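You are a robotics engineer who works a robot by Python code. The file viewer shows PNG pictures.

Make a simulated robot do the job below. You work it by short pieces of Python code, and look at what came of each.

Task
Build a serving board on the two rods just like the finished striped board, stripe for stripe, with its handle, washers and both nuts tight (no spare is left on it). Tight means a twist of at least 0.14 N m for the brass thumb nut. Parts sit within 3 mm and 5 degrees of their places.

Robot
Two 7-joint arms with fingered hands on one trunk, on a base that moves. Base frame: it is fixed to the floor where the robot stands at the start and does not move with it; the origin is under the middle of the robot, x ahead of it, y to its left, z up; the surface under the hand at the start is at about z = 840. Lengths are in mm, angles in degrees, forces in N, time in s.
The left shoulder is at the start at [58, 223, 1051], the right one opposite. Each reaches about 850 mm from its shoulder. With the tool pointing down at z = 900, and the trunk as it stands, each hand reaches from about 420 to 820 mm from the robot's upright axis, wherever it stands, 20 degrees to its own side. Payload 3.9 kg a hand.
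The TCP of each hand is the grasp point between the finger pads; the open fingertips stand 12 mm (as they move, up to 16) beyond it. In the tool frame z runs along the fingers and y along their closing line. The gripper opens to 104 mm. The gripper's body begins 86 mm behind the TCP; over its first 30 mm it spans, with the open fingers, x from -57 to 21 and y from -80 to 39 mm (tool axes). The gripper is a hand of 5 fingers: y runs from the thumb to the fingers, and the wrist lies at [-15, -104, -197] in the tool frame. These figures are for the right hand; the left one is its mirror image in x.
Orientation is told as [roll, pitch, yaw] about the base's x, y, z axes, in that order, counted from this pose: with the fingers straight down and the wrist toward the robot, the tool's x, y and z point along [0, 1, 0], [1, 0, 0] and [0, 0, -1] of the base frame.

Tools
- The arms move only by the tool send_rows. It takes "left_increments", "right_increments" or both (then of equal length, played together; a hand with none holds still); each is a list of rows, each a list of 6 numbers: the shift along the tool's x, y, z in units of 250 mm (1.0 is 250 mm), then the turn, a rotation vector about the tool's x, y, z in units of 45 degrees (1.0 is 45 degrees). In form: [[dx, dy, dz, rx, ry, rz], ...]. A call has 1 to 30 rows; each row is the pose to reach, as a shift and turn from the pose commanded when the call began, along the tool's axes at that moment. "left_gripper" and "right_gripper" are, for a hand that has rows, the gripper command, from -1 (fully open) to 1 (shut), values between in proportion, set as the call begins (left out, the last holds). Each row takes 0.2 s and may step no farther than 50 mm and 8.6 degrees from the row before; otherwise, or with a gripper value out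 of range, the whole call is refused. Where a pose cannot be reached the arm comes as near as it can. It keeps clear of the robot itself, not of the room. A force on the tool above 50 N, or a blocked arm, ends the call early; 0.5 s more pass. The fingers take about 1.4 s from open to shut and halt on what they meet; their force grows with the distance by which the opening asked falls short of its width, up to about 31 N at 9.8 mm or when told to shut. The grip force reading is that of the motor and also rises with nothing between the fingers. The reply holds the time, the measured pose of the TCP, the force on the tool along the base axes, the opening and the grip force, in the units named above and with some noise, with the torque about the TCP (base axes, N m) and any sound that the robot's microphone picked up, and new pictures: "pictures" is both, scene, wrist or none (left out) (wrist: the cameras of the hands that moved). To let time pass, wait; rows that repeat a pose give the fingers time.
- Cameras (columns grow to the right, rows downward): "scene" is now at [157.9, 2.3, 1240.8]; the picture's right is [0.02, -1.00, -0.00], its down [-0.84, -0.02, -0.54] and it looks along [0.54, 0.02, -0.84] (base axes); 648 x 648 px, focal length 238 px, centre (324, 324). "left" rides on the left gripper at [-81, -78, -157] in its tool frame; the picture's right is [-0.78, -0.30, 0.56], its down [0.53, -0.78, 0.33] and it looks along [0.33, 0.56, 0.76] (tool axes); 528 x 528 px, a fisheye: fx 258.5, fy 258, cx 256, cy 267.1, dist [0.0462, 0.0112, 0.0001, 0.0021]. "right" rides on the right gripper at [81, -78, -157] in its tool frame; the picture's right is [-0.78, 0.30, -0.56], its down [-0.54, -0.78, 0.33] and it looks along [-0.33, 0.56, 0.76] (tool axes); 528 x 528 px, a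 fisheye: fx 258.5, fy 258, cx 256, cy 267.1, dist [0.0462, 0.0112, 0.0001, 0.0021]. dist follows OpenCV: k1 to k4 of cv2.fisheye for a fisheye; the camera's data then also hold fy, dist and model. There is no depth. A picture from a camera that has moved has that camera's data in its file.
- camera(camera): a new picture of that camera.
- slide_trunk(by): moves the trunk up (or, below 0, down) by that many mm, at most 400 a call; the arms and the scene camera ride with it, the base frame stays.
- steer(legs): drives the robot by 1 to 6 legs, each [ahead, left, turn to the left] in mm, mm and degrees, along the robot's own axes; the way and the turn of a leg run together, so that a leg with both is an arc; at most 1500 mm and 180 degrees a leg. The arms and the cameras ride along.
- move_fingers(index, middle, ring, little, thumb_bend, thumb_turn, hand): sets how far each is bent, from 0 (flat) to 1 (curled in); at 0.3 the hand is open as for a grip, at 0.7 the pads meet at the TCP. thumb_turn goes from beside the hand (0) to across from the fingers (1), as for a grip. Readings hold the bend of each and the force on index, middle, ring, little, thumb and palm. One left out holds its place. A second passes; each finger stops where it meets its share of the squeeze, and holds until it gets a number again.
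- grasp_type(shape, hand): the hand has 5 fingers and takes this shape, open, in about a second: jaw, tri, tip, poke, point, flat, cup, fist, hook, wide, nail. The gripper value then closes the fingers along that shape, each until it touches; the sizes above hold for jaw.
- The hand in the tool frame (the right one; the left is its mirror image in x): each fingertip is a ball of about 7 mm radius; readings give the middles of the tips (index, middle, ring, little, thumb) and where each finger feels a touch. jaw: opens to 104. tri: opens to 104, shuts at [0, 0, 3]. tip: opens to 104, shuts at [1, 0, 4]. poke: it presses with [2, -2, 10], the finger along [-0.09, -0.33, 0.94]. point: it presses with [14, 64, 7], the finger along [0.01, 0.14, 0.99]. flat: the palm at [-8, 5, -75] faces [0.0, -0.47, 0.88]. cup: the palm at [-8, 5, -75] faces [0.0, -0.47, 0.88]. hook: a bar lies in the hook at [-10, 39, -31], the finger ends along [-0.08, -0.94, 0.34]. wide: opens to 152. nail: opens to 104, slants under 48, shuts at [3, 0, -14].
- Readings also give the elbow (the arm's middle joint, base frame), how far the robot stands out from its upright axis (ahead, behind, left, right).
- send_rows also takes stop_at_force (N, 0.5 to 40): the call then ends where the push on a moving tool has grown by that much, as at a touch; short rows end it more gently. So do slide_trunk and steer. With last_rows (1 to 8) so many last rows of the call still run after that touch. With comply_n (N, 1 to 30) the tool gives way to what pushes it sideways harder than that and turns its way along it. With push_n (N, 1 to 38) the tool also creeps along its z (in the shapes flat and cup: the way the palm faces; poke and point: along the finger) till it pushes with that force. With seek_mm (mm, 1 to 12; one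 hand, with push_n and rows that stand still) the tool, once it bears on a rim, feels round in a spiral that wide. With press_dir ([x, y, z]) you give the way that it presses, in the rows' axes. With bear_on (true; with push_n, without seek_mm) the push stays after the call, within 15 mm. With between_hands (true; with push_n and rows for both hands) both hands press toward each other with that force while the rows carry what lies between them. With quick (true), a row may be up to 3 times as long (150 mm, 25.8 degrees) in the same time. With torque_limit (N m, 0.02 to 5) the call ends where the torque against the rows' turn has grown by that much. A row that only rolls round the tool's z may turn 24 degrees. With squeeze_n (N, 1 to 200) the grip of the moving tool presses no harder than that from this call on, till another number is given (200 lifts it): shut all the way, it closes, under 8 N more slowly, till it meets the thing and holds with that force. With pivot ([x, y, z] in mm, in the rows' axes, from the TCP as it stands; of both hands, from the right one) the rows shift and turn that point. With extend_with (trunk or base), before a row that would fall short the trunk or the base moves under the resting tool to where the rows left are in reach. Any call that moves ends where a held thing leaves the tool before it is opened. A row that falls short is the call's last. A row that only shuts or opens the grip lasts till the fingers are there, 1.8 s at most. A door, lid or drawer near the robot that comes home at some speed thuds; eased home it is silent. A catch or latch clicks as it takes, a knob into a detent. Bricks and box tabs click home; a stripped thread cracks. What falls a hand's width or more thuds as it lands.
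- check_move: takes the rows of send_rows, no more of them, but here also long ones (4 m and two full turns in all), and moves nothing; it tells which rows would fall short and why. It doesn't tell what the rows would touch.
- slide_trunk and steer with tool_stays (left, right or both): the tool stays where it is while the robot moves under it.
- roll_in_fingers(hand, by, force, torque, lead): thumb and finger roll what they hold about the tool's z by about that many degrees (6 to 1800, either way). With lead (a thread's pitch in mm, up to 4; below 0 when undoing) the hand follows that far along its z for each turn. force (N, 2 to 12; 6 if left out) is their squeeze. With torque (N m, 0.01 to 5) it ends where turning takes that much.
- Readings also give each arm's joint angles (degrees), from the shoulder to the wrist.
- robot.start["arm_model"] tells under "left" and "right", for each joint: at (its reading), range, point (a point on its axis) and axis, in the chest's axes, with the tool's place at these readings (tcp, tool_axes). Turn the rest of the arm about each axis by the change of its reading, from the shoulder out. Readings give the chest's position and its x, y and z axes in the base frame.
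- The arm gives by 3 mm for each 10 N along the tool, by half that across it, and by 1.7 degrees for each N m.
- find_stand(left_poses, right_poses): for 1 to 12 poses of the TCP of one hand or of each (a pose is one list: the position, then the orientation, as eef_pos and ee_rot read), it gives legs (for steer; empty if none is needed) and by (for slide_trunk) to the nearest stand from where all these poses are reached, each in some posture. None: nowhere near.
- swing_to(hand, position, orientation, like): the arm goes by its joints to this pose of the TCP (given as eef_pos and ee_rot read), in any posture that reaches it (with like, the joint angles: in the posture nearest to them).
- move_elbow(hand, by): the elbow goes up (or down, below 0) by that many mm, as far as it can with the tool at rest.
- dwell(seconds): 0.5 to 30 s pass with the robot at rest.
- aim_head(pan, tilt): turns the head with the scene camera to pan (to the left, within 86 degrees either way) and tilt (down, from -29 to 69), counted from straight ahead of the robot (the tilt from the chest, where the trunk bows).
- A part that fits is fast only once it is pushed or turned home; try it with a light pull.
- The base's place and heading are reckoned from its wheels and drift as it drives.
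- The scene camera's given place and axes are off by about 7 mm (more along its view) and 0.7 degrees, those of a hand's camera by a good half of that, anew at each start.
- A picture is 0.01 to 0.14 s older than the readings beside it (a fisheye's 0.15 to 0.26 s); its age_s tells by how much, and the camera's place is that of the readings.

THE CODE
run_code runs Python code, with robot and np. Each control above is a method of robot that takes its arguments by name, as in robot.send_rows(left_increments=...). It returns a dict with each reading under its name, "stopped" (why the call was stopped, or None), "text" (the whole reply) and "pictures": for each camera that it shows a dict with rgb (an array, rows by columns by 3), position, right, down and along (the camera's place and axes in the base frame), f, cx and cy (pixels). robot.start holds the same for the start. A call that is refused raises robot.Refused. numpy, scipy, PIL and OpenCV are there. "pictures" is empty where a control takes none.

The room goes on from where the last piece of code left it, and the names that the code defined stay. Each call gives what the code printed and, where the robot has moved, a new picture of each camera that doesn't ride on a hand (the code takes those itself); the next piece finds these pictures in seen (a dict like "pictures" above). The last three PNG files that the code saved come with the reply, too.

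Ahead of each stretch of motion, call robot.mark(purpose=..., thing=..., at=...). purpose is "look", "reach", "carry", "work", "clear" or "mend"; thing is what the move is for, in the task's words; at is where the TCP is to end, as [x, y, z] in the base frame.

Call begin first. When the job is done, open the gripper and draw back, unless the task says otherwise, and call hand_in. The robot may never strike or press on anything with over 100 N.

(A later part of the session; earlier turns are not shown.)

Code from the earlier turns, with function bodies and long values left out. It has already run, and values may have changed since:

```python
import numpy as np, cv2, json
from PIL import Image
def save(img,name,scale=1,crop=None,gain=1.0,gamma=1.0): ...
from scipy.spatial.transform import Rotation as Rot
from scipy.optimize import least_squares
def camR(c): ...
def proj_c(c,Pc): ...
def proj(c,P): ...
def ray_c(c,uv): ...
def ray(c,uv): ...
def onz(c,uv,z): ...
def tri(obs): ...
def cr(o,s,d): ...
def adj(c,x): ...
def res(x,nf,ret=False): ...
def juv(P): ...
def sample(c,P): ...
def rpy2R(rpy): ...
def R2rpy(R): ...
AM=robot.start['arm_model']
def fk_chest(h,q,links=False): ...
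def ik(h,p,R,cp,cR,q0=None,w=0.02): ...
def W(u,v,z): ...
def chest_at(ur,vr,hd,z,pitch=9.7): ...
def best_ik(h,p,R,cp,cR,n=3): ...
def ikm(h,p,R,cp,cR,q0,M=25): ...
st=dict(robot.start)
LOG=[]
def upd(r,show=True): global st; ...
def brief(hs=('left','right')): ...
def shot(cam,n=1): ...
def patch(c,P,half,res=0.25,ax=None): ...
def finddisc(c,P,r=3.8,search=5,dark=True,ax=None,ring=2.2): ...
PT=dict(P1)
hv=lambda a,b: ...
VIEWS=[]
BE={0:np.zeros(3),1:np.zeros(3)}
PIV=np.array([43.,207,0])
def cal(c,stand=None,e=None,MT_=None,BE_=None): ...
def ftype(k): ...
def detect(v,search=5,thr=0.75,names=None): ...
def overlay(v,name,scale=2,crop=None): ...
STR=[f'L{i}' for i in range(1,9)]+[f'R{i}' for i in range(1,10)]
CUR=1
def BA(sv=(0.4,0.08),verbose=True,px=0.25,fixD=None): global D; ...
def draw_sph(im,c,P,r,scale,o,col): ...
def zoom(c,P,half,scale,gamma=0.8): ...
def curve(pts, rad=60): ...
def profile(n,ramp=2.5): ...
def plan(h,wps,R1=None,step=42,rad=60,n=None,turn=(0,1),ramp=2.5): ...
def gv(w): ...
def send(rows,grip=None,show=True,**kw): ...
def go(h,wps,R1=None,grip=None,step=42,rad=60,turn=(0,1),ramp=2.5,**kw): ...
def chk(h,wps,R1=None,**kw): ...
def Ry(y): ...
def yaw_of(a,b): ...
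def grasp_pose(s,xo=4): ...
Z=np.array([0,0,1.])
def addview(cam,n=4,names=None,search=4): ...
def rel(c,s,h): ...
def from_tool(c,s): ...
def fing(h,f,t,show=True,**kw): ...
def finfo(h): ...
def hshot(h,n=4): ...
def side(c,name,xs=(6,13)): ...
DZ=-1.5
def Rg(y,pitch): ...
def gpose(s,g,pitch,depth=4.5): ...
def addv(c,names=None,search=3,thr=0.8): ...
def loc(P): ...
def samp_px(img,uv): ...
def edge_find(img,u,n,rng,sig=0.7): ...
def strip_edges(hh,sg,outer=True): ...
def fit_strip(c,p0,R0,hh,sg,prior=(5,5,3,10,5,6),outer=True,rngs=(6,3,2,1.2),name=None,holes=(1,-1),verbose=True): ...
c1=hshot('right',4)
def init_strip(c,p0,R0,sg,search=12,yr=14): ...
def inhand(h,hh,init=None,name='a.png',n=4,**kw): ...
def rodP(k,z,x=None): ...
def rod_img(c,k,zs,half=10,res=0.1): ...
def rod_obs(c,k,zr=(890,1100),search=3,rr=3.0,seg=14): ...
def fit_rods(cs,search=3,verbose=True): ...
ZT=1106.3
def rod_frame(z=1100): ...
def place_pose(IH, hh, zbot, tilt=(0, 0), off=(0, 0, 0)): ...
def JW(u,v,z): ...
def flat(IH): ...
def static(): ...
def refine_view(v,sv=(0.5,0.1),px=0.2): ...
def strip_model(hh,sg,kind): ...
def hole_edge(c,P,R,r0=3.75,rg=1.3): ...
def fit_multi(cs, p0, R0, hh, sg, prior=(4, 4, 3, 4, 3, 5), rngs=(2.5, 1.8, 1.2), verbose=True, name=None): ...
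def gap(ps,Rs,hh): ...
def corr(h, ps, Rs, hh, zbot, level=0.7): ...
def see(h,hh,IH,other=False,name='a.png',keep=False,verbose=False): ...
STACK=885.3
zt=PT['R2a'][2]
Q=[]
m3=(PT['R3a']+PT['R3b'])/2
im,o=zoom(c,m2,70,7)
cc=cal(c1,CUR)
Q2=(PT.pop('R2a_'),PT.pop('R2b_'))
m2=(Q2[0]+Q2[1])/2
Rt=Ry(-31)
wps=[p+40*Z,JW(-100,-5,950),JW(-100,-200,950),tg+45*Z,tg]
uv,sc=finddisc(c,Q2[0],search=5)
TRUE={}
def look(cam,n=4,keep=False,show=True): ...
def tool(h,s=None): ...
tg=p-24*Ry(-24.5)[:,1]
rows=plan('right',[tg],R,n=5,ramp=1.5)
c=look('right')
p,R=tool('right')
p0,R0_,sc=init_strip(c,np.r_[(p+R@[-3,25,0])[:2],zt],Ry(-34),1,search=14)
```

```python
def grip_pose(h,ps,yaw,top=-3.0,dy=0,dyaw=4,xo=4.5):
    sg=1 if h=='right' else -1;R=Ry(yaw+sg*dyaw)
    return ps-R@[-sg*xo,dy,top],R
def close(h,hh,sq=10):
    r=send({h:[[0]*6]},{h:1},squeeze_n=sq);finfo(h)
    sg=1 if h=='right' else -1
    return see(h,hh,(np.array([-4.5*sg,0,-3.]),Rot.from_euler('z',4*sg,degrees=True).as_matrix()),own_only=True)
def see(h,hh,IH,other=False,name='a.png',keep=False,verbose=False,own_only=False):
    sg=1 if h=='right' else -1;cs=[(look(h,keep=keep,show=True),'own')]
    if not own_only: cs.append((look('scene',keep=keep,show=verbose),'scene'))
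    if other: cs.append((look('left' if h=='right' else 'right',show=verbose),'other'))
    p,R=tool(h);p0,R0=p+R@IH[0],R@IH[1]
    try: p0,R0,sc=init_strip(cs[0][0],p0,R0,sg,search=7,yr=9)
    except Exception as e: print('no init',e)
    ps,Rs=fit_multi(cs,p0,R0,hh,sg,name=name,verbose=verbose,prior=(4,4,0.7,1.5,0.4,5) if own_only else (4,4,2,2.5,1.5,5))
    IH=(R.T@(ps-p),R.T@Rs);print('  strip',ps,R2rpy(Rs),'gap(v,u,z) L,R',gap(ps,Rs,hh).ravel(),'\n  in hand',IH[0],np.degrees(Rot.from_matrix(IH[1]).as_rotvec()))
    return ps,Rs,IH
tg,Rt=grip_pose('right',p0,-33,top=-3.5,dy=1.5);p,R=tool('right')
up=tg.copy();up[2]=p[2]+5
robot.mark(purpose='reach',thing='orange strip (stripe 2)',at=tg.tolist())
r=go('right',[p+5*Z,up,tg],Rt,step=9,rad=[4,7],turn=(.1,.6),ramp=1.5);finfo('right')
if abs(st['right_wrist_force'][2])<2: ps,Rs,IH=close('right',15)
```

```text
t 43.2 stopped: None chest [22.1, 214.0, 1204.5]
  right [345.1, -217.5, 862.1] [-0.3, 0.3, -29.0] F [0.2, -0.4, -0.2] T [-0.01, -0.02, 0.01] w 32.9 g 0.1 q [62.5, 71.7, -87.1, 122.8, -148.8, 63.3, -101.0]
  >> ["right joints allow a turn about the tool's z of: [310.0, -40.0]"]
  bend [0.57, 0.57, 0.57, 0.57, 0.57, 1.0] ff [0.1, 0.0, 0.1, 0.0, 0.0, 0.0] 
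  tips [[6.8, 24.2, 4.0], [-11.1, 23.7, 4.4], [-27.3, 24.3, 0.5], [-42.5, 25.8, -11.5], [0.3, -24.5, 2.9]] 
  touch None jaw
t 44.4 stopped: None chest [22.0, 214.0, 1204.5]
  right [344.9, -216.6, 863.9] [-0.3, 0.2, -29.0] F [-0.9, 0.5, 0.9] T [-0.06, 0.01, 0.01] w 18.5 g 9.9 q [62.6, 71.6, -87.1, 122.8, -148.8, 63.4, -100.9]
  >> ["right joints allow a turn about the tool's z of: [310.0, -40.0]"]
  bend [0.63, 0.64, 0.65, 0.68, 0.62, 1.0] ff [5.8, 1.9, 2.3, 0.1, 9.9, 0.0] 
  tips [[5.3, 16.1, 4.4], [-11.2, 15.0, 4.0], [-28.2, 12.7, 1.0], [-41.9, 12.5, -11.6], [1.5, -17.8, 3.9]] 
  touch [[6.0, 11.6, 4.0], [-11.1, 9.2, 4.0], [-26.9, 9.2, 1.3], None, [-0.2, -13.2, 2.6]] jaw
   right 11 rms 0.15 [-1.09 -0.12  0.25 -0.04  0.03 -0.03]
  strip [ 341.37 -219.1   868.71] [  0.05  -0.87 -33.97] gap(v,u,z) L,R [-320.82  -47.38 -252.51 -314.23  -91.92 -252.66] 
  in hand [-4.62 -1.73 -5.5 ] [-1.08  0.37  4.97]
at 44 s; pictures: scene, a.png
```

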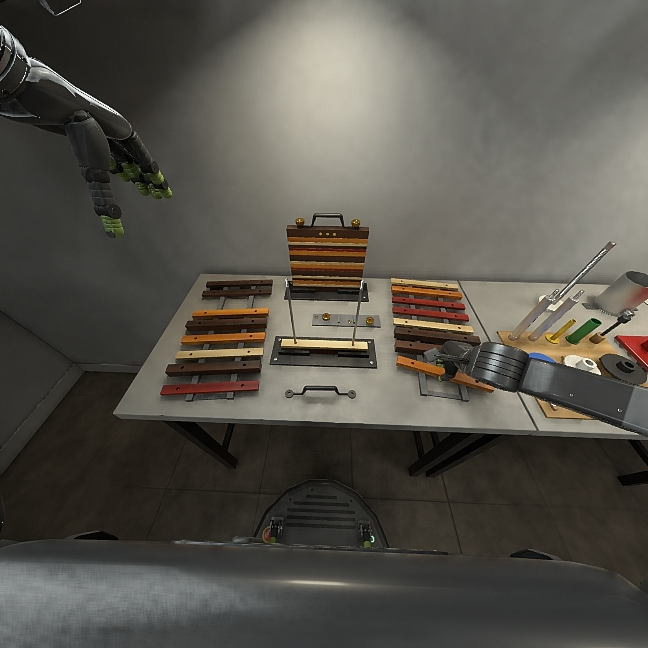

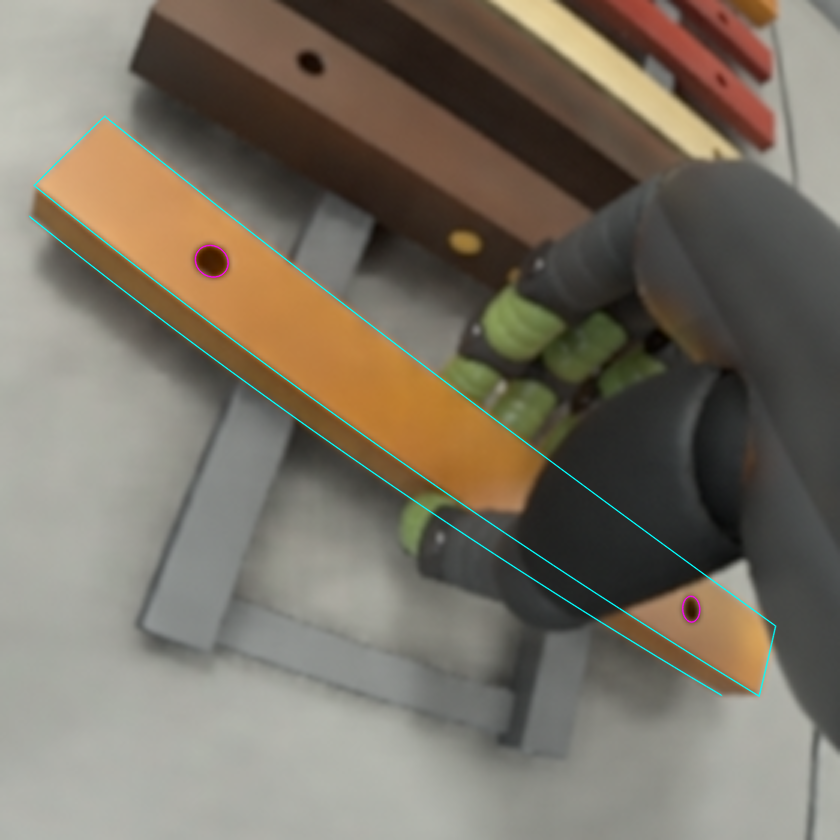

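```python
def carry(h,hh,IH,thing,hover=9,other=False,extra=None):
    sg=1 if h=='right' else -1
    p,R=tool(h);tg,Rt=place_pose(flat(IH),hh,ZT+hover)
    m,y=rod_frame();q=Ry(y).T@(p-m);v0,u0=q[0],q[1]
    zc=tg[2]+26
    wps=[p+90*Z,JW(u0*0.55-(20 if u0<60 else 0),-sg*max(abs(v0)*0.8,245),zc+4),np.r_[tg[:2],zc-4],tg]
    t=chk(h,wps,Rt,turn=(.15,.85),rad=[70,110,22])
    if not t.startswith('every'): print(t);return None
    robot.mark(purpose='carry',thing=thing,at=place_pose(flat(IH),hh,STACK)[0].round(1).tolist())
    rows=plan(h,wps,Rt,rad=[70,110,22],turn=(.15,.85),step=38)
    r=send({h:rows+[rows[-1]]});finfo(h)
    return see(h,hh,IH,other,verbose=True,keep=True)
ps,Rs,IH=carry('right',15,IH,'orange strip (stripe 2)',other=True)
```

```text
t 49.3 stopped: None chest [23.9, 214.8, 1201.4]
  right [507.1, 61.5, 1125.7] [0.3, -0.1, -12.8] F [0.0, 0.6, 0.3] T [0.0, -0.02, 0.02] w 17.5 g 10.1 q [99.2, 19.1, -77.1, 100.6, -115.9, 94.1, -107.0]
  >> ["right joints allow a turn about the tool's z of: [110.0, -50.0]"]
  bend [0.63, 0.64, 0.66, 0.69, 0.62, 1.0] ff [5.5, 2.5, 1.9, 0.1, 9.7, 0.1] 
  tips [[5.3, 16.1, 4.4], [-11.2, 15.0, 4.0], [-27.7, 13.2, -0.1], [-42.4, 11.8, -11.9], [-0.6, -17.9, 3.1]] 
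  touch [[6.6, 11.6, 4.0], [-9.6, 9.5, 3.2], [-27.4, 8.3, -0.5], None, [-0.1, -13.0, 2.9]] jaw
   right 24 rms 0.11 [-1.51 -1.17 -0.85 -0.03  0.11 -0.14]
   scene 34 rms 0.12 [ 0.07 -0.08  0.01 -0.01 -0.01 -0.  ]
   left 24 rms 0.09 [ 0.36 -0.31 -0.18  0.05 -0.01 -0.07]
  fit [-0.07  0.04  0.08 -1.1   0.26 -0.2 ] sd [0.09 0.18 0.25 0.9  0.12 0.08]
     own bias [-0.03 -0.17 -0.03] mad 0.05 holes [ 0.04  0.04  0.08 -0.19]
     scene bias [-0.03 -0.11 -0.06] mad 0.17 holes [-0.26  0.15 -0.18 -0.02]
     other bias [0.06 0.01 0.05] mad 0.05 holes [ 0.28 -0.37]
  strip [ 505.9    58.87 1131.55] [  0.83  -2.23 -18.54] gap(v,u,z) L,R [-2.44  3.35 11.43 -2.15  1.39  9.1 ] 
  in hand [-4.5  -0.6  -5.45] [-2.19  0.58  5.77]
at 49 s; pictures: scene, a.png
```

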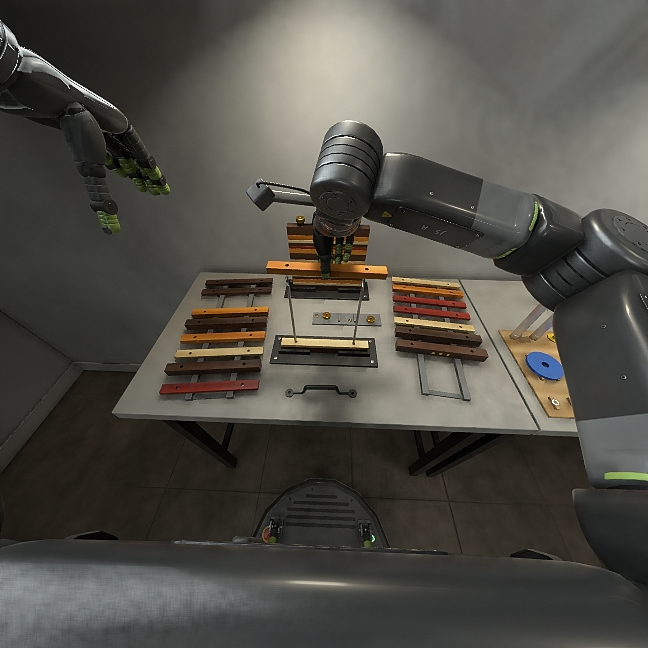

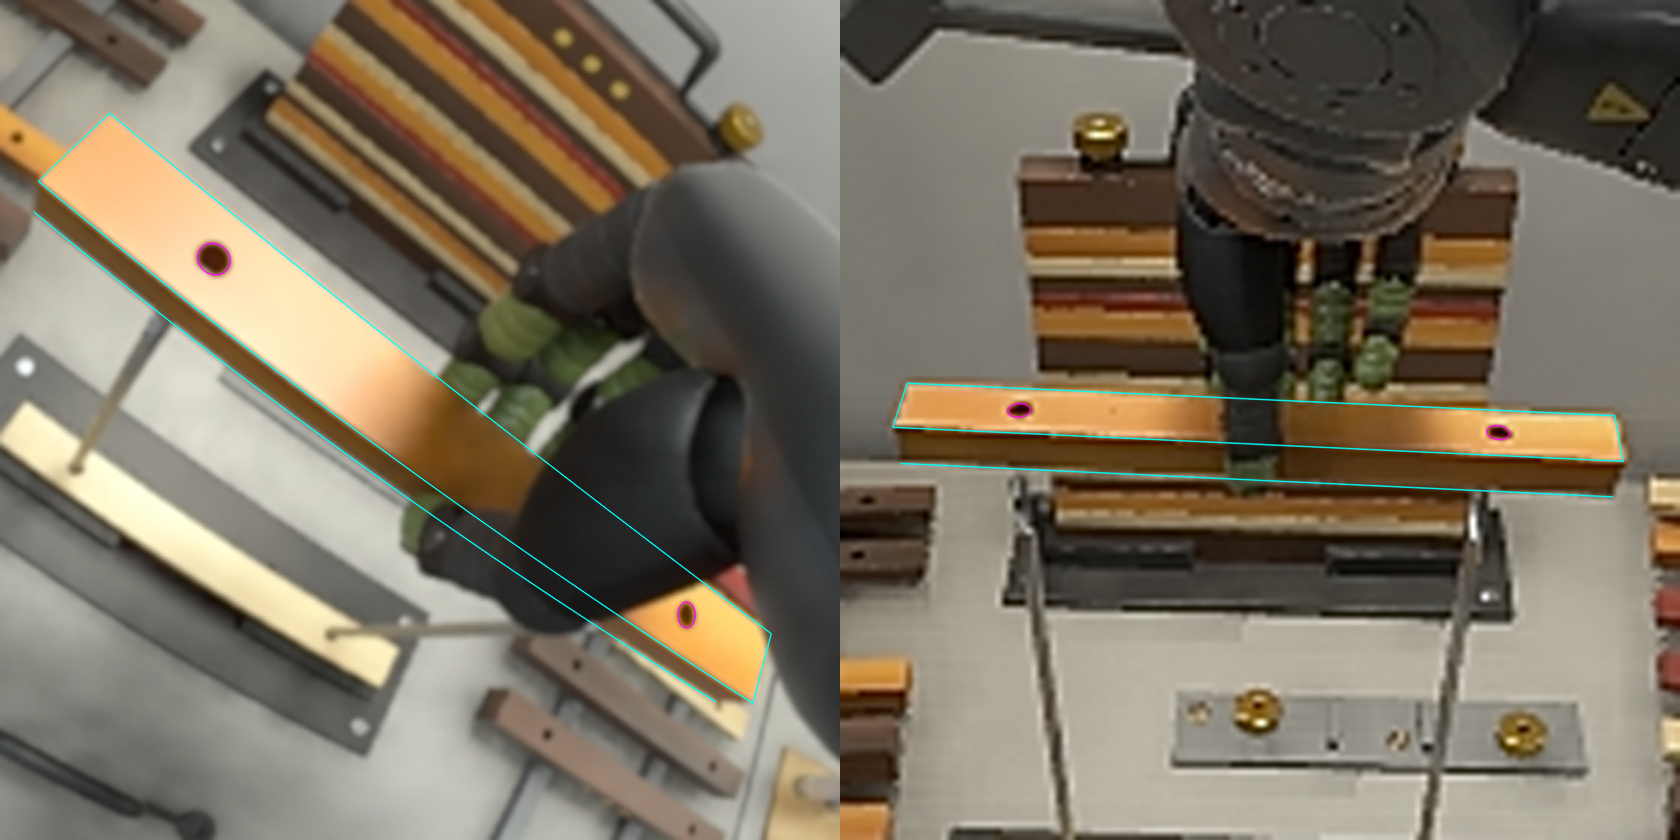

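```python
def enter(h,ps,Rs,hh,IH,depth=9,other=False):
    p1,R1_=corr(h,ps,Rs,hh,ZT+4);p,R=tool(h);L=np.linalg.norm(p1-p)
    rows=plan(h,[p1,p1-(4+depth)*Z],R1_,step=5,rad=1.5,turn=(0,L/(L+4+depth)),ramp=1)
    r=send({h:rows},stop_at_force=2.2)
    return see(h,hh,IH,other)
ps,Rs,IH=enter('right',ps,Rs,15,IH,other=True)
```

```text
t 50.7 stopped: None chest [24.0, 214.9, 1201.4]
  right [506.2, 65.9, 1107.8] [-0.3, 0.7, -12.3] F [-0.4, -0.1, -0.7] T [0.03, -0.02, -0.01] w 16.4 g 9.6 q [97.8, 18.8, -78.4, 101.2, -116.8, 93.4, -106.4]
  >> ["right joints allow a turn about the tool's z of: [110.0, -50.0]"]
   right 23 rms 0.10 [ 0.87 -0.45 -1.2  -0.06  0.03 -0.11]
  strip [ 504.5    61.55 1114.61] [ -0.8   -0.36 -18.48] gap(v,u,z) L,R [-0.74  0.68 -7.81 -0.45 -1.22 -5.57] 
  in hand [-4.41 -0.64 -5.17] [-1.06 -0.38  6.24]
at 51 s; pictures: scene, a.png
```

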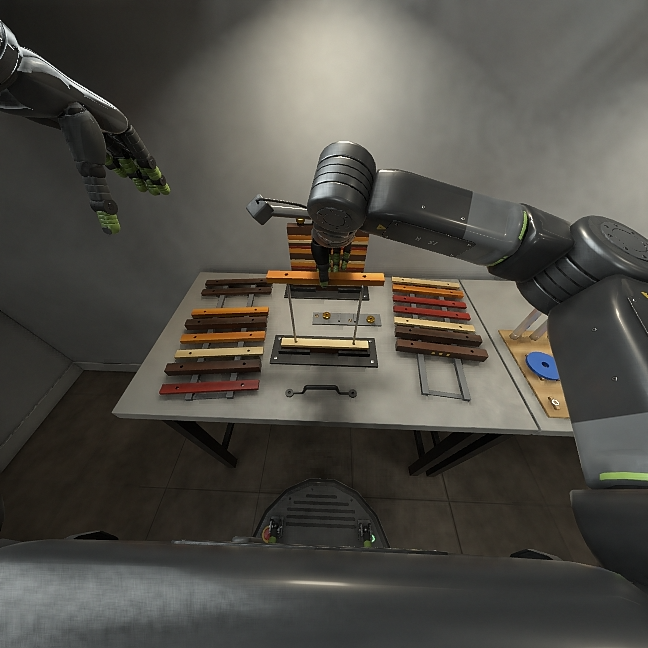

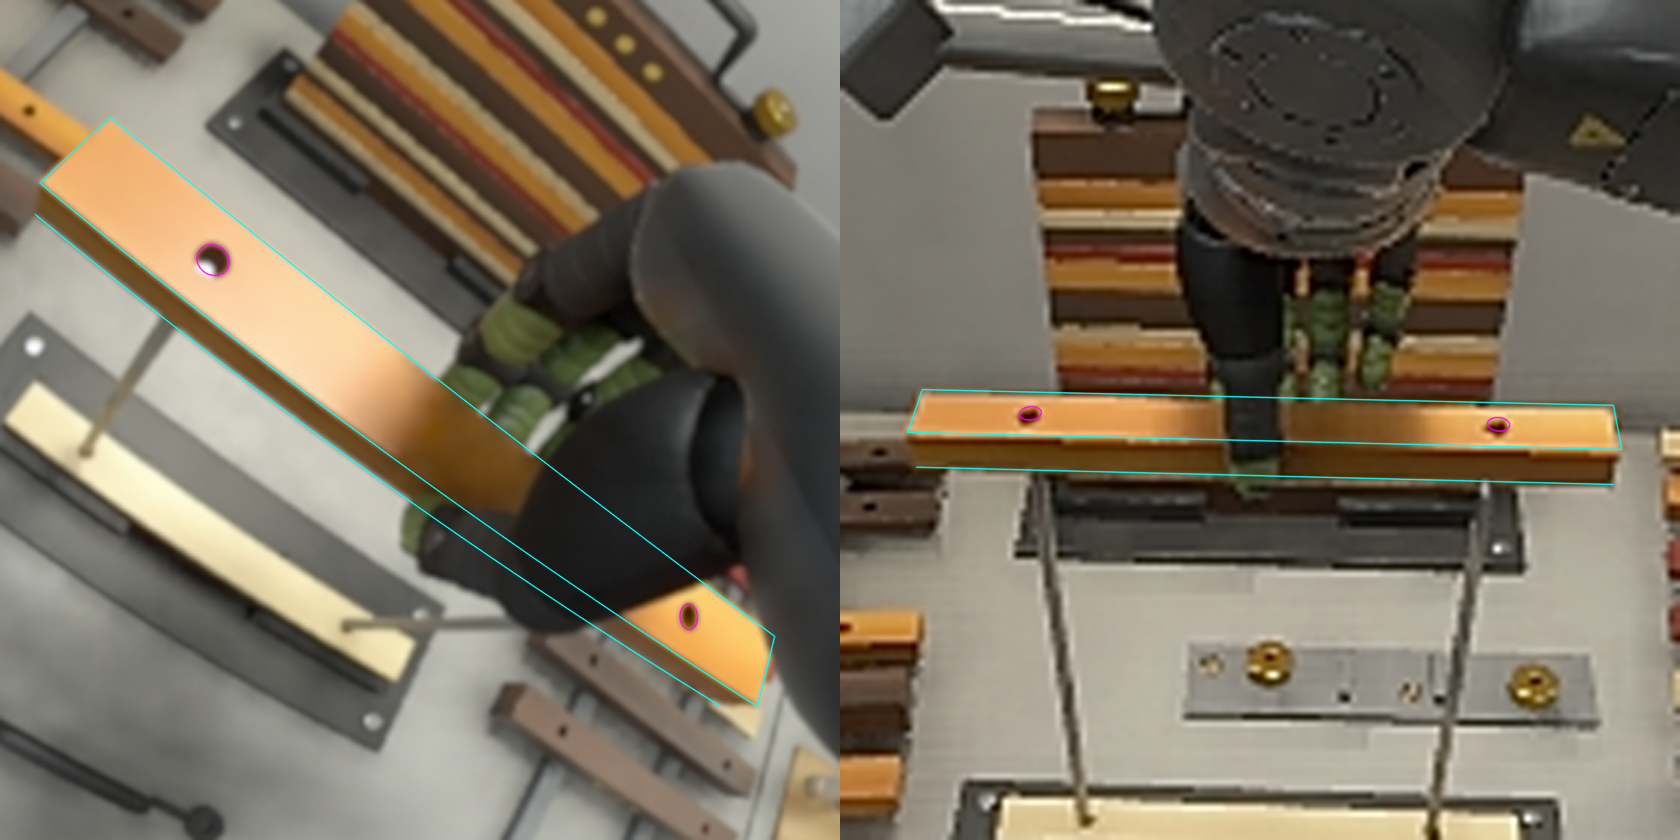

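```python
def slide(h,ps,Rs,hh,IH):
    global STACK
    p,R=tool(h);zb=(ps+Rs[:,2]*hh)[2];dz=zb-STACK
    p1,R1_=corr(h,ps,Rs,hh,STACK+7,level=0.5)
    # take only half of the sideways correction: the rods already guide the strip
    p1[:2]=(p1[:2]+p[:2])/2;R1_=R@Rot.from_rotvec(Rot.from_matrix(R.T@R1_).as_rotvec()*.5).as_matrix()
    if dz>14:
        r=go(h,[p1],R1_,step=24,turn=(0,.3))
        if r['stopped'] or abs(st[h+'_wrist_force'][2])>3.5: print('CHECK');return
    p,R=tool(h);r=go(h,[p-(13 if dz>14 else dz+5)*Z],step=4,ramp=1,stop_at_force=2.5)
    ps,Rs,IH=see(h,hh,IH);print('  expected top',STACK+hh)
    return ps,Rs,IH
ps,Rs,IH=slide('right',ps,Rs,15,IH)
cp=np.array(st['chest position']);cR=np.array(st['chest axes']).T;uj=Ry(-18.07)[:,1]
T={'left':{s:grasp_pose(s)[1:] for s in('L3','L8')},'right':{s:grasp_pose(s)[1:] for s in('R3','R8','R9')}}
for h,sg in(('left',-1),('right',1)):
    T[h].update(top=(JW(0,0,1150),-18+5*sg),bot=(JW(0,0,900),-18+5*sg),out=(JW(-100,0,960),-18),nut=(JW(0,-sg*80,1125),-18),hd=(JW(-130,0,880),-18),w=(JW(125,-sg*50,850),-18))
for du in (60,75,90,105):
    s=f'{du}: '
    for h in T:
        for k,(p,y) in T[h].items():
            q,e,m,j=ikm(h,p,Ry(y+(4 if k[0]=='R' else 0)),cp+du*uj,cR,np.array(AM[h]['at'])*[.8,1,1,.8,1,.8,1]);s+=f'{k}:'+(f'X{e:.0f}' if e>1 else f'{m:.0f}')+f'j{j} '
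        s+='| '
    print(s)
```

```text
t 53.3 stopped: None chest [24.0, 214.8, 1201.4]
  right [505.7, 66.7, 900.0] [0.1, 0.8, -11.8] F [0.2, -0.1, 0.4] T [0.0, -0.04, 0.01] w 16.7 g 9.7 q [79.1, 19.8, -93.9, 101.6, -139.1, 77.8, -97.2]
  >> ["right joints allow a turn about the tool's z of: [150.0, -50.0]"]
t 54.6 stopped: stopped in row 4 (right hand): the force on the tool changed by as much as was asked; the commanded pose now lies on the row's line, as far along as the tool got chest [23.8, 214.9, 1201.3]
  right [505.4, 66.7, 892.8] [0.1, 0.8, -11.6] F [0.5, -1.1, 0.9] T [0.06, -0.02, 0.03] w 16.7 g 10.0 q [78.5, 19.8, -94.4, 101.2, -139.7, 77.1, -97.1]
  >> ["right joints allow a turn about the tool's z of: [150.0, -50.0]", "stopped in row 4 (right hand): the force on the tool changed by as much as was asked; the commanded pose now lies on the row's line, as far along as the tool got"]
   right 14 rms 0.20 [-0.71 -0.82 -0.64 -0.03  0.01  0.05]
  strip [503.95  63.12 899.44] [ -0.06  -0.89 -17.82] gap(v,u,z) L,R [   0.8    -1.1  -221.94    1.06   -1.16 -221.78] 
  in hand [-4.93 -0.77 -6.28] [-1.69 -0.16  6.17]
  expected top 900.3
60: L3:17j4 L8:36j4 top:25j6 bot:25j6 out:12j4 nut:24j4 hd:12j4 w:43j6 | R3:22j5 R8:16j7 R9:X15j7 top:25j6 bot:25j5 out:12j4 nut:24j4 hd:13j4 w:25j5 | 
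75: L3:14j4 L8:45j4 top:25j6 bot:25j6 out:10j4 nut:21j4 hd:11j4 w:41j6 | R3:20j4 R8:22j7 R9:X6j7 top:25j6 bot:25j5 out:10j4 nut:21j4 hd:11j4 w:25j5 | 
90: L3:11j4 L8:52j4 top:25j6 bot:25j4 out:8j4 nut:18j4 hd:9j4 w:40j6 | R3:17j4 R8:24j7 R9:3j7 top:25j6 bot:25j5 out:8j4 nut:18j4 hd:10j4 w:25j5 | 
105: L3:9j4 L8:58j4 top:25j6 bot:22j4 out:6j4 nut:16j4 hd:8j4 w:38j6 | R3:14j4 R8:25j7 R9:11j7 top:25j6 bot:23j4 out:6j4 nut:16j4 hd:8j4 w:25j5 |
at 55 s; pictures: scene, a.png
```

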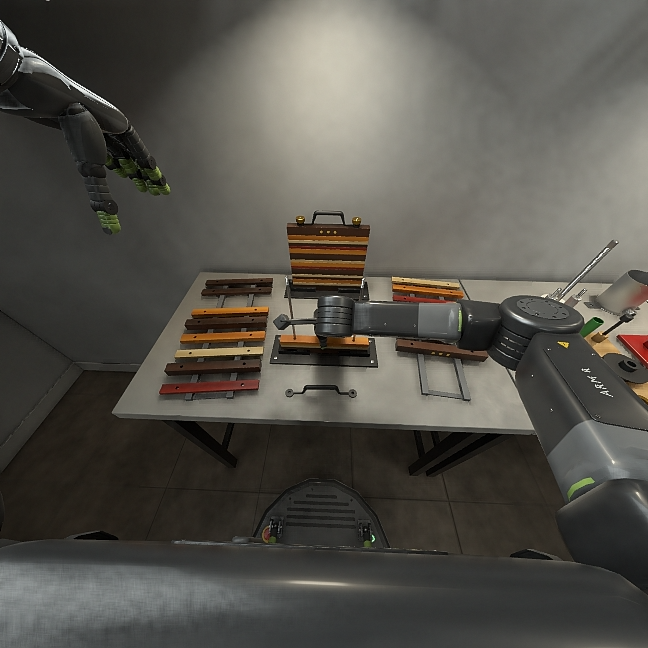

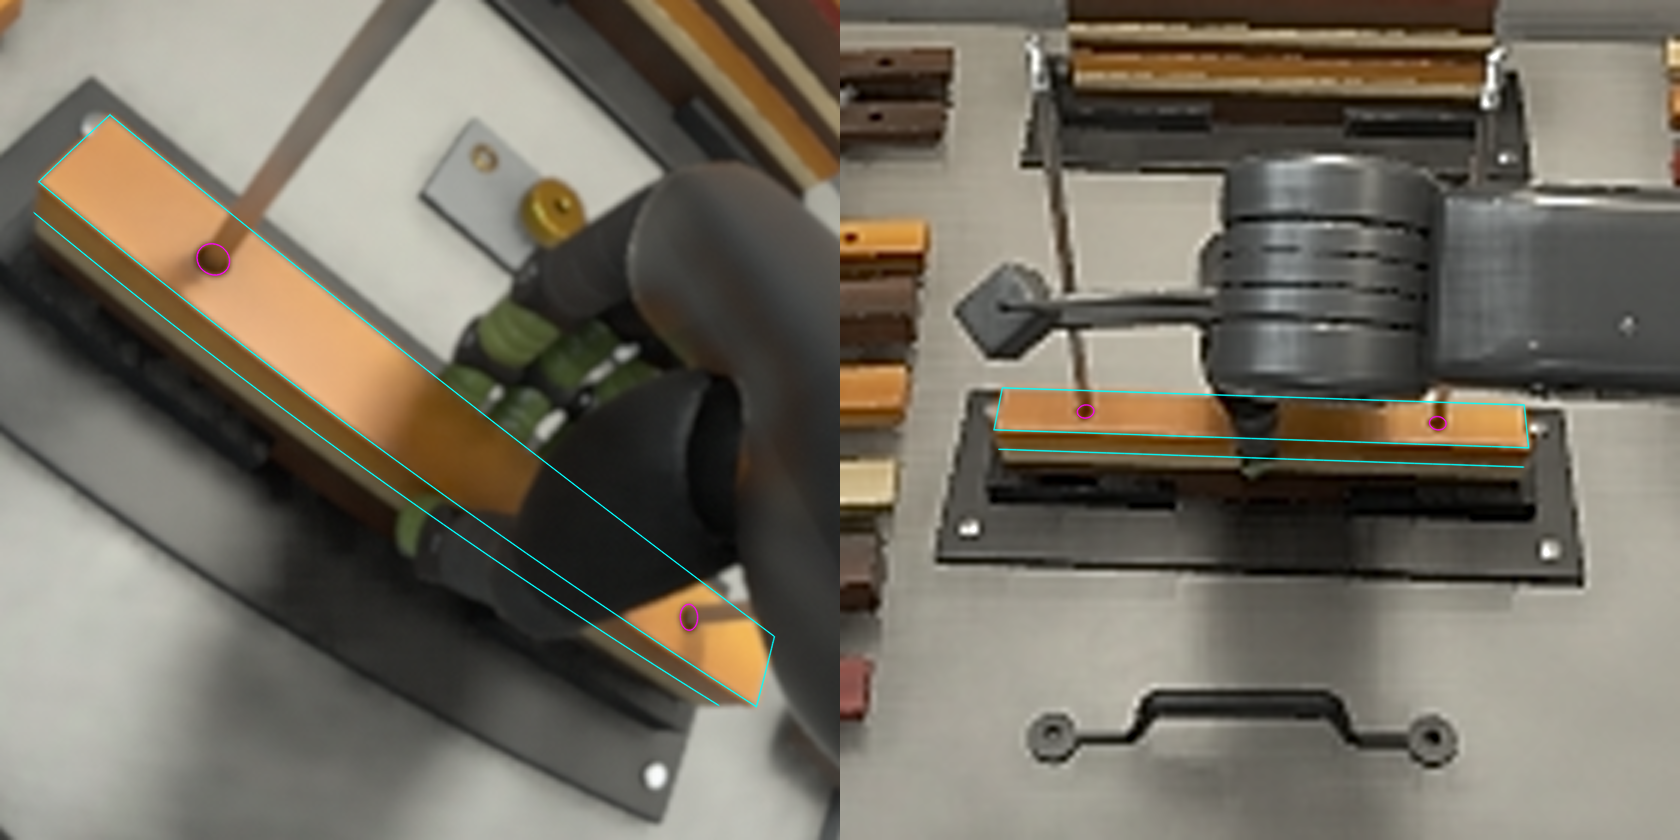

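```python
STACK=899.8
vj=Ry(-18.07)[:,0];rp=np.r_[st['robot x, y, heading'][:2],0]
for h in T: T[h]['out']=(JW(-80,0,960),-18)
for du,dv,dh in ((100,0,0),(90,-20,0),(85,-35,0),(85,0,3),(80,-15,3),(75,-25,4),(70,-10,6)):
    Rz=Rot.from_euler('z',dh,degrees=True).as_matrix();c_=rp+Rz@(cp-rp)+du*uj+dv*vj;s=f'{du},{dv},{dh}: '
    for h in T:
        for k,(p,y) in T[h].items():
            q,e,m,j=ikm(h,p,Ry(y+(3 if k[0]=='R' else -3 if k[0]=='L' else 0)),c_,Rz@cR,np.array(AM[h]['at'])*[.8,1,1,.8,1,.8,1]);s+=f'{k}:'+(f'X{e:.0f}' if e>1 else f'{m:.0f}')+f'j{j} '
        s+='| '
    print(s)
```

```text
100,0,0: L3:10j4 L8:55j4 top:25j6 bot:23j4 out:9j4 nut:17j4 hd:8j4 w:38j6 | R3:15j4 R8:25j7 R9:11j7 top:25j6 bot:23j4 out:9j4 nut:17j4 hd:9j4 w:25j5 | 
90,-20,0: L3:13j4 L8:49j4 top:25j6 bot:22j4 out:7j4 nut:17j4 hd:6j4 w:41j6 | R3:16j4 R8:25j7 R9:11j7 top:25j6 bot:25j5 out:14j4 nut:20j4 hd:13j4 w:25j5 | 
85,-35,0: L3:15j4 L8:45j4 top:25j6 bot:22j4 out:6j4 nut:17j4 hd:5j4 w:42j6 | R3:16j4 R8:25j7 R9:12j7 top:25j6 bot:25j5 out:17j4 nut:23j4 hd:16j4 w:25j5 | 
85,0,3: L3:15j4 L8:43j4 top:25j6 bot:25j6 out:13j4 nut:22j4 hd:11j4 w:42j6 | R3:16j4 R8:25j7 R9:9j7 top:25j6 bot:24j4 out:10j4 nut:17j4 hd:9j4 w:25j5 | 
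80,-15,3: L3:16j4 L8:38j4 top:25j6 bot:25j6 out:11j4 nut:21j4 hd:9j4 w:43j6 | R3:16j4 R8:25j7 R9:10j7 top:25j6 bot:25j5 out:13j4 nut:19j4 hd:12j4 w:25j5 | 
75,-25,4: L3:19j4 L8:31j4 top:25j6 bot:26j6 out:12j4 nut:22j4 hd:9j4 w:44j6 | R3:15j4 R8:25j7 R9:12j7 top:25j6 bot:25j5 out:14j4 nut:21j4 hd:13j4 w:25j5 | 
70,-10,6: L3:20j4 L8:21j4 top:25j6 bot:27j6 out:16j4 nut:25j6 hd:13j4 w:40j2 | R3:16j4 R8:24j7 R9:9j7 top:25j6 bot:25j5 out:11j4 nut:19j4 hd:10j4 w:25j5 |
at 55 s; pictures: none, as the robot has not moved
```

```python
import inspect
def plan2(specs,lead=None):
    # specs: {hand: dict(wps,R1,rad,turn,step)}; lead: still rows first per hand
    lead=lead or {}
    n=max(len(plan(h,**s))+lead.get(h,0) for h,s in specs.items())
    return {h:[[0]*6]*lead.get(h,0)+plan(h,**s,n=n-lead.get(h,0)) for h,s in specs.items()}
def chk2(rows): return robot.check_move(**{h+'_increments':r for h,r in rows.items()})['text']
p,R=tool('right')
rows=plan2({'right':dict(wps=[p+40*Z,JW(-90,-5,965),JW(-90,-220,985),JW(170,-335,990)],R1=Ry(-25),rad=[25,55,90],turn=(.25,.9),step=42),
            'left':dict(wps=[JW(190,298,990)],R1=Ry(-19))},lead={'right':1})
print(len(rows['left']),chk2(rows)[:120])
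robot.mark(purpose='reach',thing='thin dark strip (stripe 3)',at=grasp_pose('L8')[1].round(1).tolist())
r=send(rows,{'right':gv(32),'left':gv(32)})
r=upd(robot.steer(legs=[[79.5,-20.0,3.0]]));print(st['robot x, y, heading'])
```

```text
18 every row is in reach
left fingertips at the last pose, as now bent (base frame): [[829.0, 261.0, 989.0], [835.0, 277.0,
t 59.4 stopped: None chest [24.5, 212.4, 1203.6]
  right [564.1, -310.3, 990.6] [-0.1, 0.0, -25.0] F [-0.3, 0.0, -0.4] T [0.01, 0.02, 0.0] w 30.8 g 0.0 q [86.4, 45.4, -84.0, 69.8, -115.4, 60.3, -142.9]
  left [776.3, 284.6, 991.4] [0.0, 0.1, -19.2] F [-0.2, 0.2, -0.3] T [0.01, -0.02, 0.01] w 31.7 g 0.0 q [77.8, 37.6, -66.0, 62.9, 59.9, -64.1, 22.3]
  >> ["left joints allow a turn about the tool's z of: [50.0, -80.0]", "right joints allow a turn about the tool's z of: [80.0, -20.0]"]
t 61.2 stopped: None chest [96.2, 168.8, 1204.6]
  left [842.7, 285.4, 990.7] [0.0, 0.0, -16.0] F [-1.8, -0.7, 1.2] T [-0.02, -0.02, -0.02] w 31.7 g 0.0 q [77.8, 37.8, -65.9, 63.2, 59.9, -64.1, 22.3]
  right [664.7, -321.8, 990.1] [-0.1, 0.0, -21.8] F [-0.4, 1.2, -0.4] T [0.0, -0.05, 0.0] w 30.8 g 0.1 q [86.4, 45.5, -84.0, 70.0, -115.5, 60.3, -142.8]
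[116.0, 166.2, -14.4]
at 61 s; pictures: scene
```

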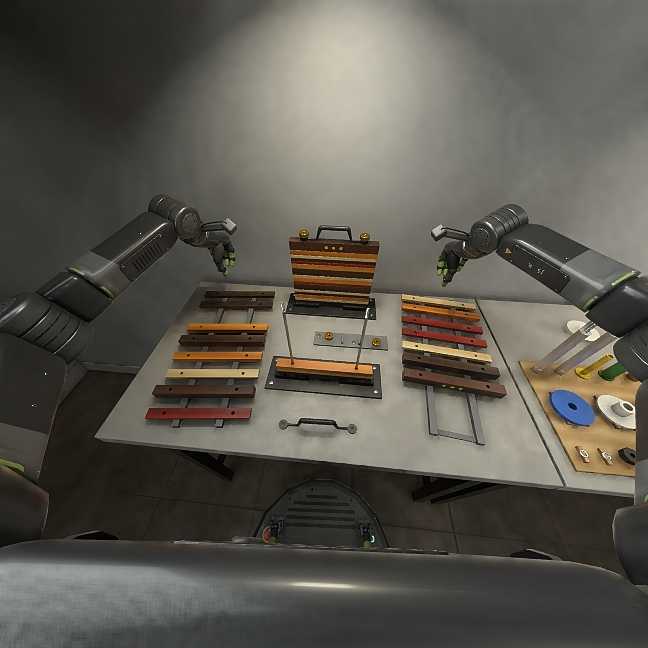

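```python
r=upd(robot.dwell(seconds=0.5),False)
BE[2]=np.zeros(3);CUR=2
_BA=BA
def BA(**kw):
    global CUR
    k=CUR;CUR=1
    try: _BA(**kw)
    finally: CUR=k
def tool(h,s=None):
    if s is not None: return np.array(s[h+'_eef_pos'],float),rpy2R(s[h+'_ee_rot'])
    if h in TRUE and TRUE[h][0]==len(LOG): return TRUE[h][1].copy(),TRUE[h][2].copy()
    b=BE[CUR];Rz=Rot.from_euler('z',b[2],degrees=True).as_matrix()
    return Rz@(np.array(st[h+'_eef_pos'],float)-PIV)+PIV+[b[0],b[1],0],Rz@rpy2R(st[h+'_ee_rot'])
def reloc():
    c=shot('scene',6);v=dict(c=c,stand=CUR,obs={},e=np.zeros(6))
    for srch in (9,3):
        detect(v,srch,0.8,static());ks=list(v['obs']);P=np.array([PT[k] for k in ks]);uv=np.array([v['obs'][k] for k in ks])
        s=least_squares(lambda b:((proj(cal(c,CUR,None,None,{CUR:b}),P)-uv)/0.2).ravel(),BE[CUR],loss='cauchy',f_scale=2);BE[CUR]=s.x
        print(len(ks),s.x,np.median(abs(s.fun))*.2)
reloc()
cS_,cL_,cR_=look('scene',6,keep=True),look('left',6,keep=True),look('right',6,keep=True)
BA(sv=(0.9,0.1),fixD=160)
overlay(VIEWS[-2],'a.png',2);overlay(VIEWS[-1],'b.png',2)
```

```text
38 [-0.8   0.44 -0.13] 0.06038281820903535
38 [-0.8   0.44 -0.13] 0.05900137598680999
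   scene 38 rms 0.10 [ 0.02 -0.02  0.07 -0.   -0.    0.  ]
   left 7 rms 0.15 [ 0.21  1.27  1.08 -0.03  0.06  0.11]
   right 10 rms 0.16 [-0.72 -0.68 -1.06 -0.02  0.01  0.04]
scene [11.05 -4.11 -8.15  0.29 -0.06 -0.56] sd [1.86 1.9  2.55 0.08 0.09 0.1 ]
left [-2.83  3.05 11.59  0.34 -0.08  0.06] sd [2.01 1.87 2.51 0.1  0.08 0.1 ]
right [ 3.55  1.1   0.59  0.09 -0.59  0.19] sd [1.99 1.89 2.53 0.09 0.08 0.1 ]
BE {0: array([ 0.06,  1.09, -0.4 ]), 1: array([0., 0., 0.]), 2: array([-0.71,  1.  , -0.17])} D 159.99663231276296 0.04899017156357486
scene 53 rms px 0.09 [-0.13 -0.34 -0.11  0.    0.01 -0.01]
left 40 rms px 0.09 [-0.58 -0.22  0.28 -0.07 -0.02 -0.08]
right 33 rms px 0.09 [ 0.12  0.03  0.35  0.06 -0.01  0.06]
scene 43 rms px 0.12 [-0.09  0.21  0.16  0.03  0.01  0.01]
left 33 rms px 0.10 [-0.34 -0.04 -0.56  0.04 -0.04  0.02]
right 34 rms px 0.10 [ 0.36  0.64 -0.53  0.04 -0.03  0.09]
scene 41 rms px 0.10 [-0.27  0.03 -0.05  0.    0.   -0.  ]
left 35 rms px 0.09 [ 0.22  0.51  0.05 -0.01  0.05  0.03]
right 30 rms px 0.14 [-0.39  0.88 -0.2  -0.05 -0.03 -0.05]
right 12 rms px 0.12 [-0.1  -0.22 -0.28 -0.05 -0.02  0.06]
scene 40 rms px 0.09 [ 0.09  0.04 -0.14 -0.01 -0.    0.01]
left 34 rms px 0.10 [ 0.12 -0.21 -0.14  0.04 -0.03  0.05]
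right 11 rms px 0.10 [ 0.05 -0.31  0.02  0.02  0.07 -0.09]
right 8 rms px 0.08 [ 1.05  0.6   0.22 -0.06 -0.01  0.04]
right 24 rms px 0.08 [0.49 0.25 1.43 0.04 0.   0.02]
scene 34 rms px 0.11 [ 0.15 -0.01 -0.03 -0.01 -0.    0.01]
left 24 rms px 0.10 [-0.07 -0.12  0.23  0.04 -0.01 -0.05]
right 13 rms px 0.11 [-0.65 -0.64 -0.2   0.03 -0.11 -0.05]
scene 28 rms px 0.10 [ 0.11  0.08  0.05  0.01 -0.   -0.  ]
right 24 rms px 0.10 [-0.78 -0.73 -0.16 -0.01  0.07 -0.09]
scene 34 rms px 0.11 [ 0.07 -0.1   0.01 -0.01 -0.01  0.01]
scene 38 rms px 0.09 [ 0.34  0.    0.03  0.   -0.   -0.02]
left 7 rms px 0.11 [ 0.39  0.35  0.52 -0.02  0.04  0.04]
right 10 rms px 0.07 [ 0.16 -0.41 -0.64 -0.02  0.01  0.03]
at 62 s; pictures: scene, a.png, b.png
```

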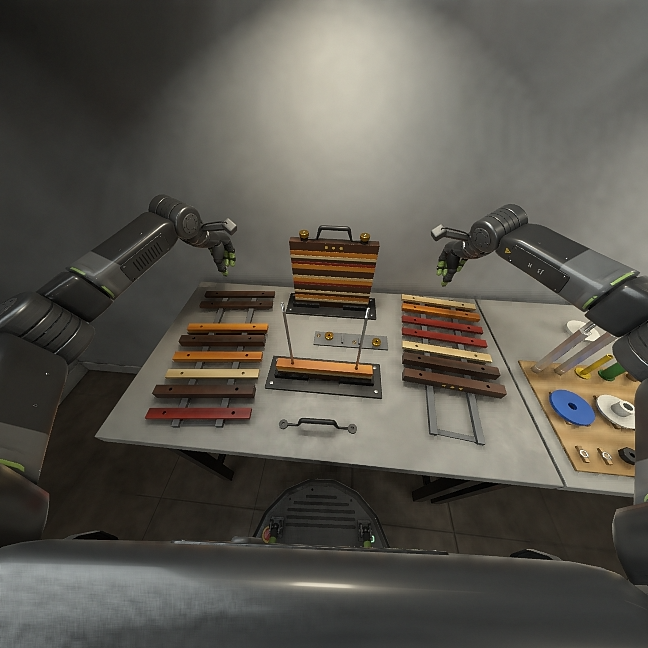

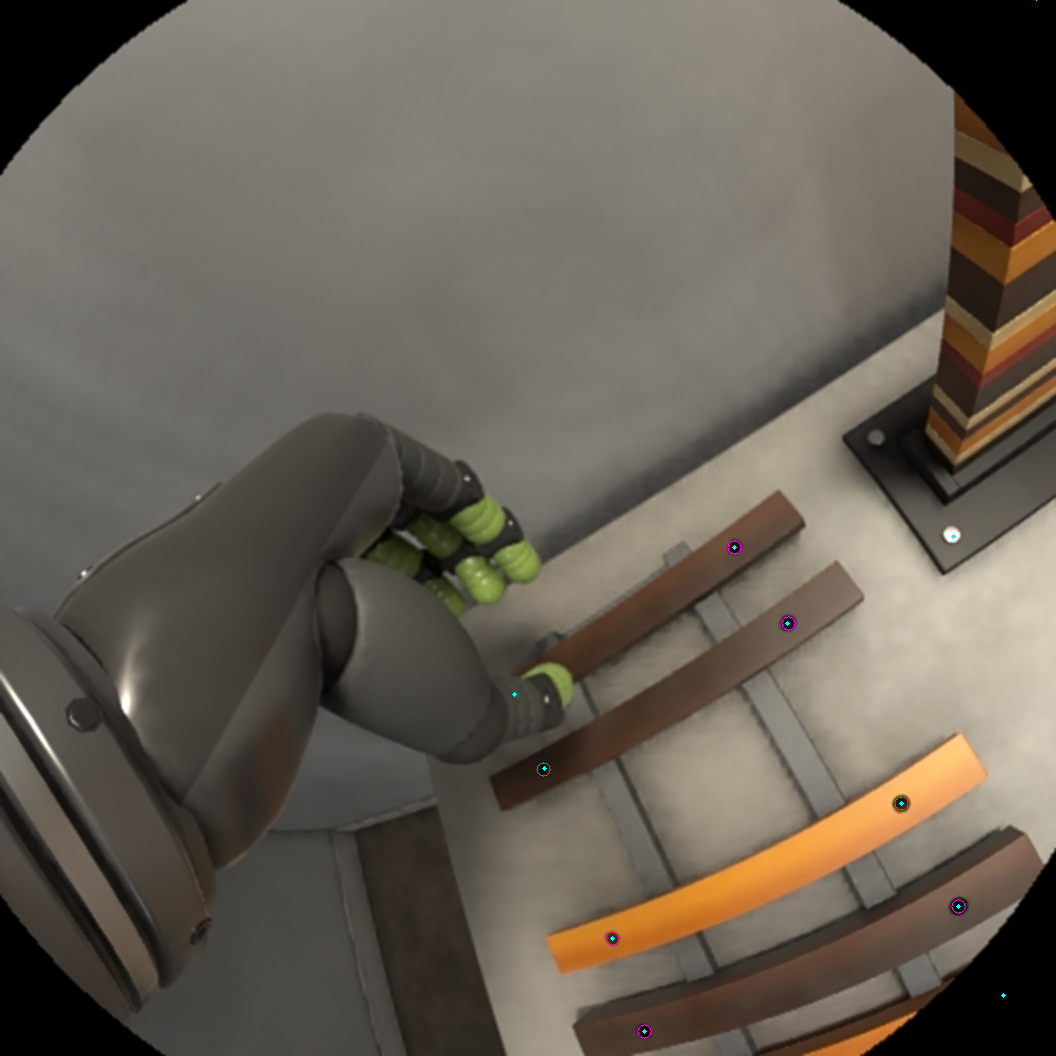

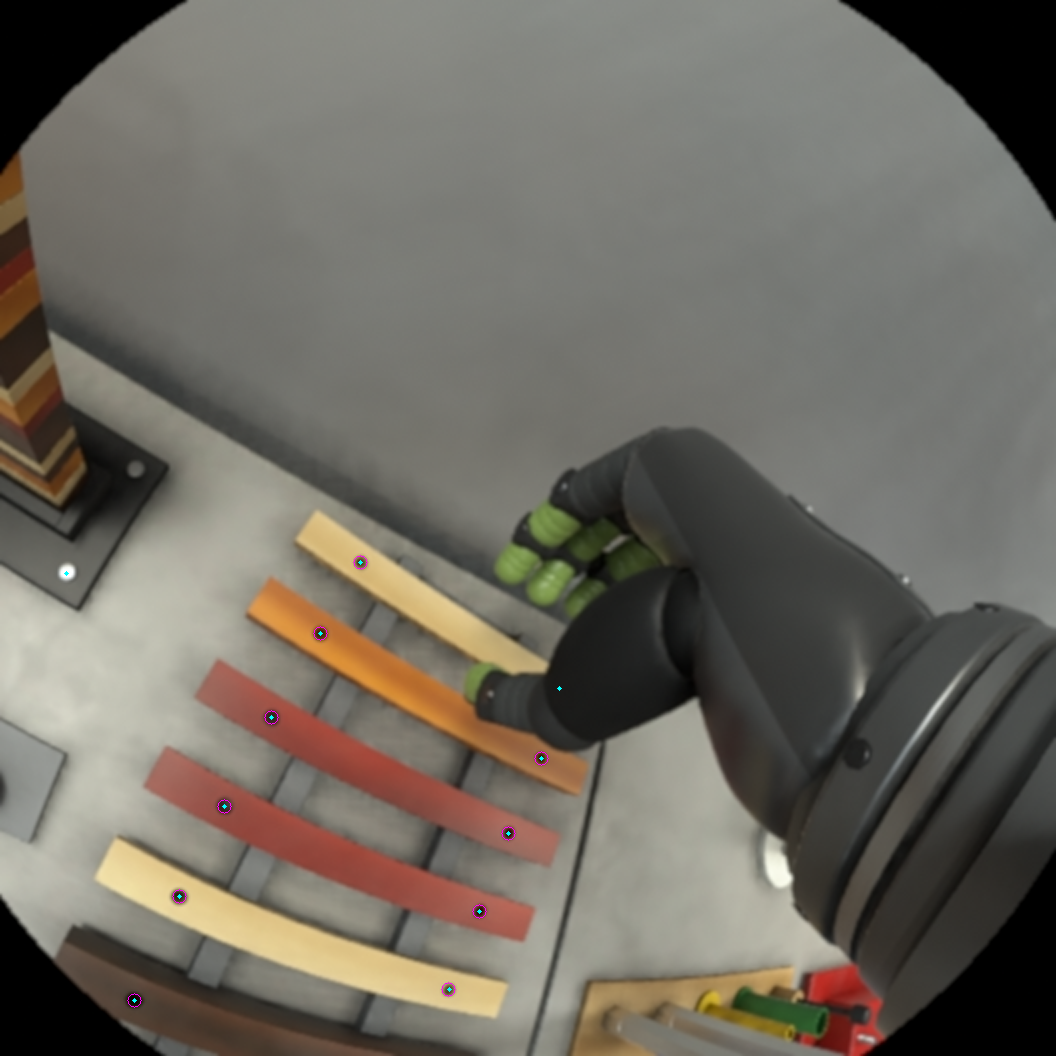

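```python
allc=[cal(v['c'],v['stand'],v['e']) for v in VIEWS]
fit_rods(allc[:12]+allc[-3:-2],1.5);print(PT['rtL'],PT['rtR'],PT['rbR'],rod_frame())
print({s:round(float(PT[s+'a'][2]),1) for s in STR})
def jl(P):
    m,y=rod_frame();q=Ry(y).T@(P-m);return np.array([q[1],q[0],P[2]])
c=allc[-3]
save(c['rgb'],'a.png',6,(40,330,180,420),gamma=0.55)
save(allc[-2]['rgb'],'b.png',6,(120,360,260,480),gamma=0.7)
for uv in ((350,420),(500,590)): print('table edge',jl(onz(allc[-1],np.array([uv[0],0])/2+[0,0] if 0 else np.array({350:(200,440),500:(430,565)}[uv[0]])/2,842)))
print('R9',jl((PT['R9a']+PT['R9b'])/2),'L8',jl((PT['L8a']+PT['L8b'])/2))
```

```text
L [530.31 137.19 530.03 137.04] 111 mad 0.41 [0.32 0.2  0.27 0.12]
R [480.93 -14.81 480.98 -15.44] 152 mad 0.53 [0.17 0.16 0.17 0.15]
[ 532.11  136.99 1105.88] [ 480.38  -14.63 1107.13] [480.89 -15.42 876.7 ] (array([ 505.5,   60.8, 1100. ]), np.float64(-17.83004075397913))
{'L1': 863.1, 'L2': 877.4, 'L3': 862.5, 'L4': 868.4, 'L5': 877.4, 'L6': 868.4, 'L7': 864.5, 'L8': 864.7, 'R1': 862.9, 'R2': 868.8, 'R3': 879.9, 'R4': 877.8, 'R5': 863.0, 'R6': 863.0, 'R7': 862.8, 'R8': 869.1, 'R9': 863.0}
table edge [ 347.24 -154.34  842.  ]
table edge [ 349.56 -327.28  842.  ]
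R9 [ 309.01 -359.3   863.  ] L8 [282.49 320.24 864.73]
at 62 s; pictures: a.png, b.png
```

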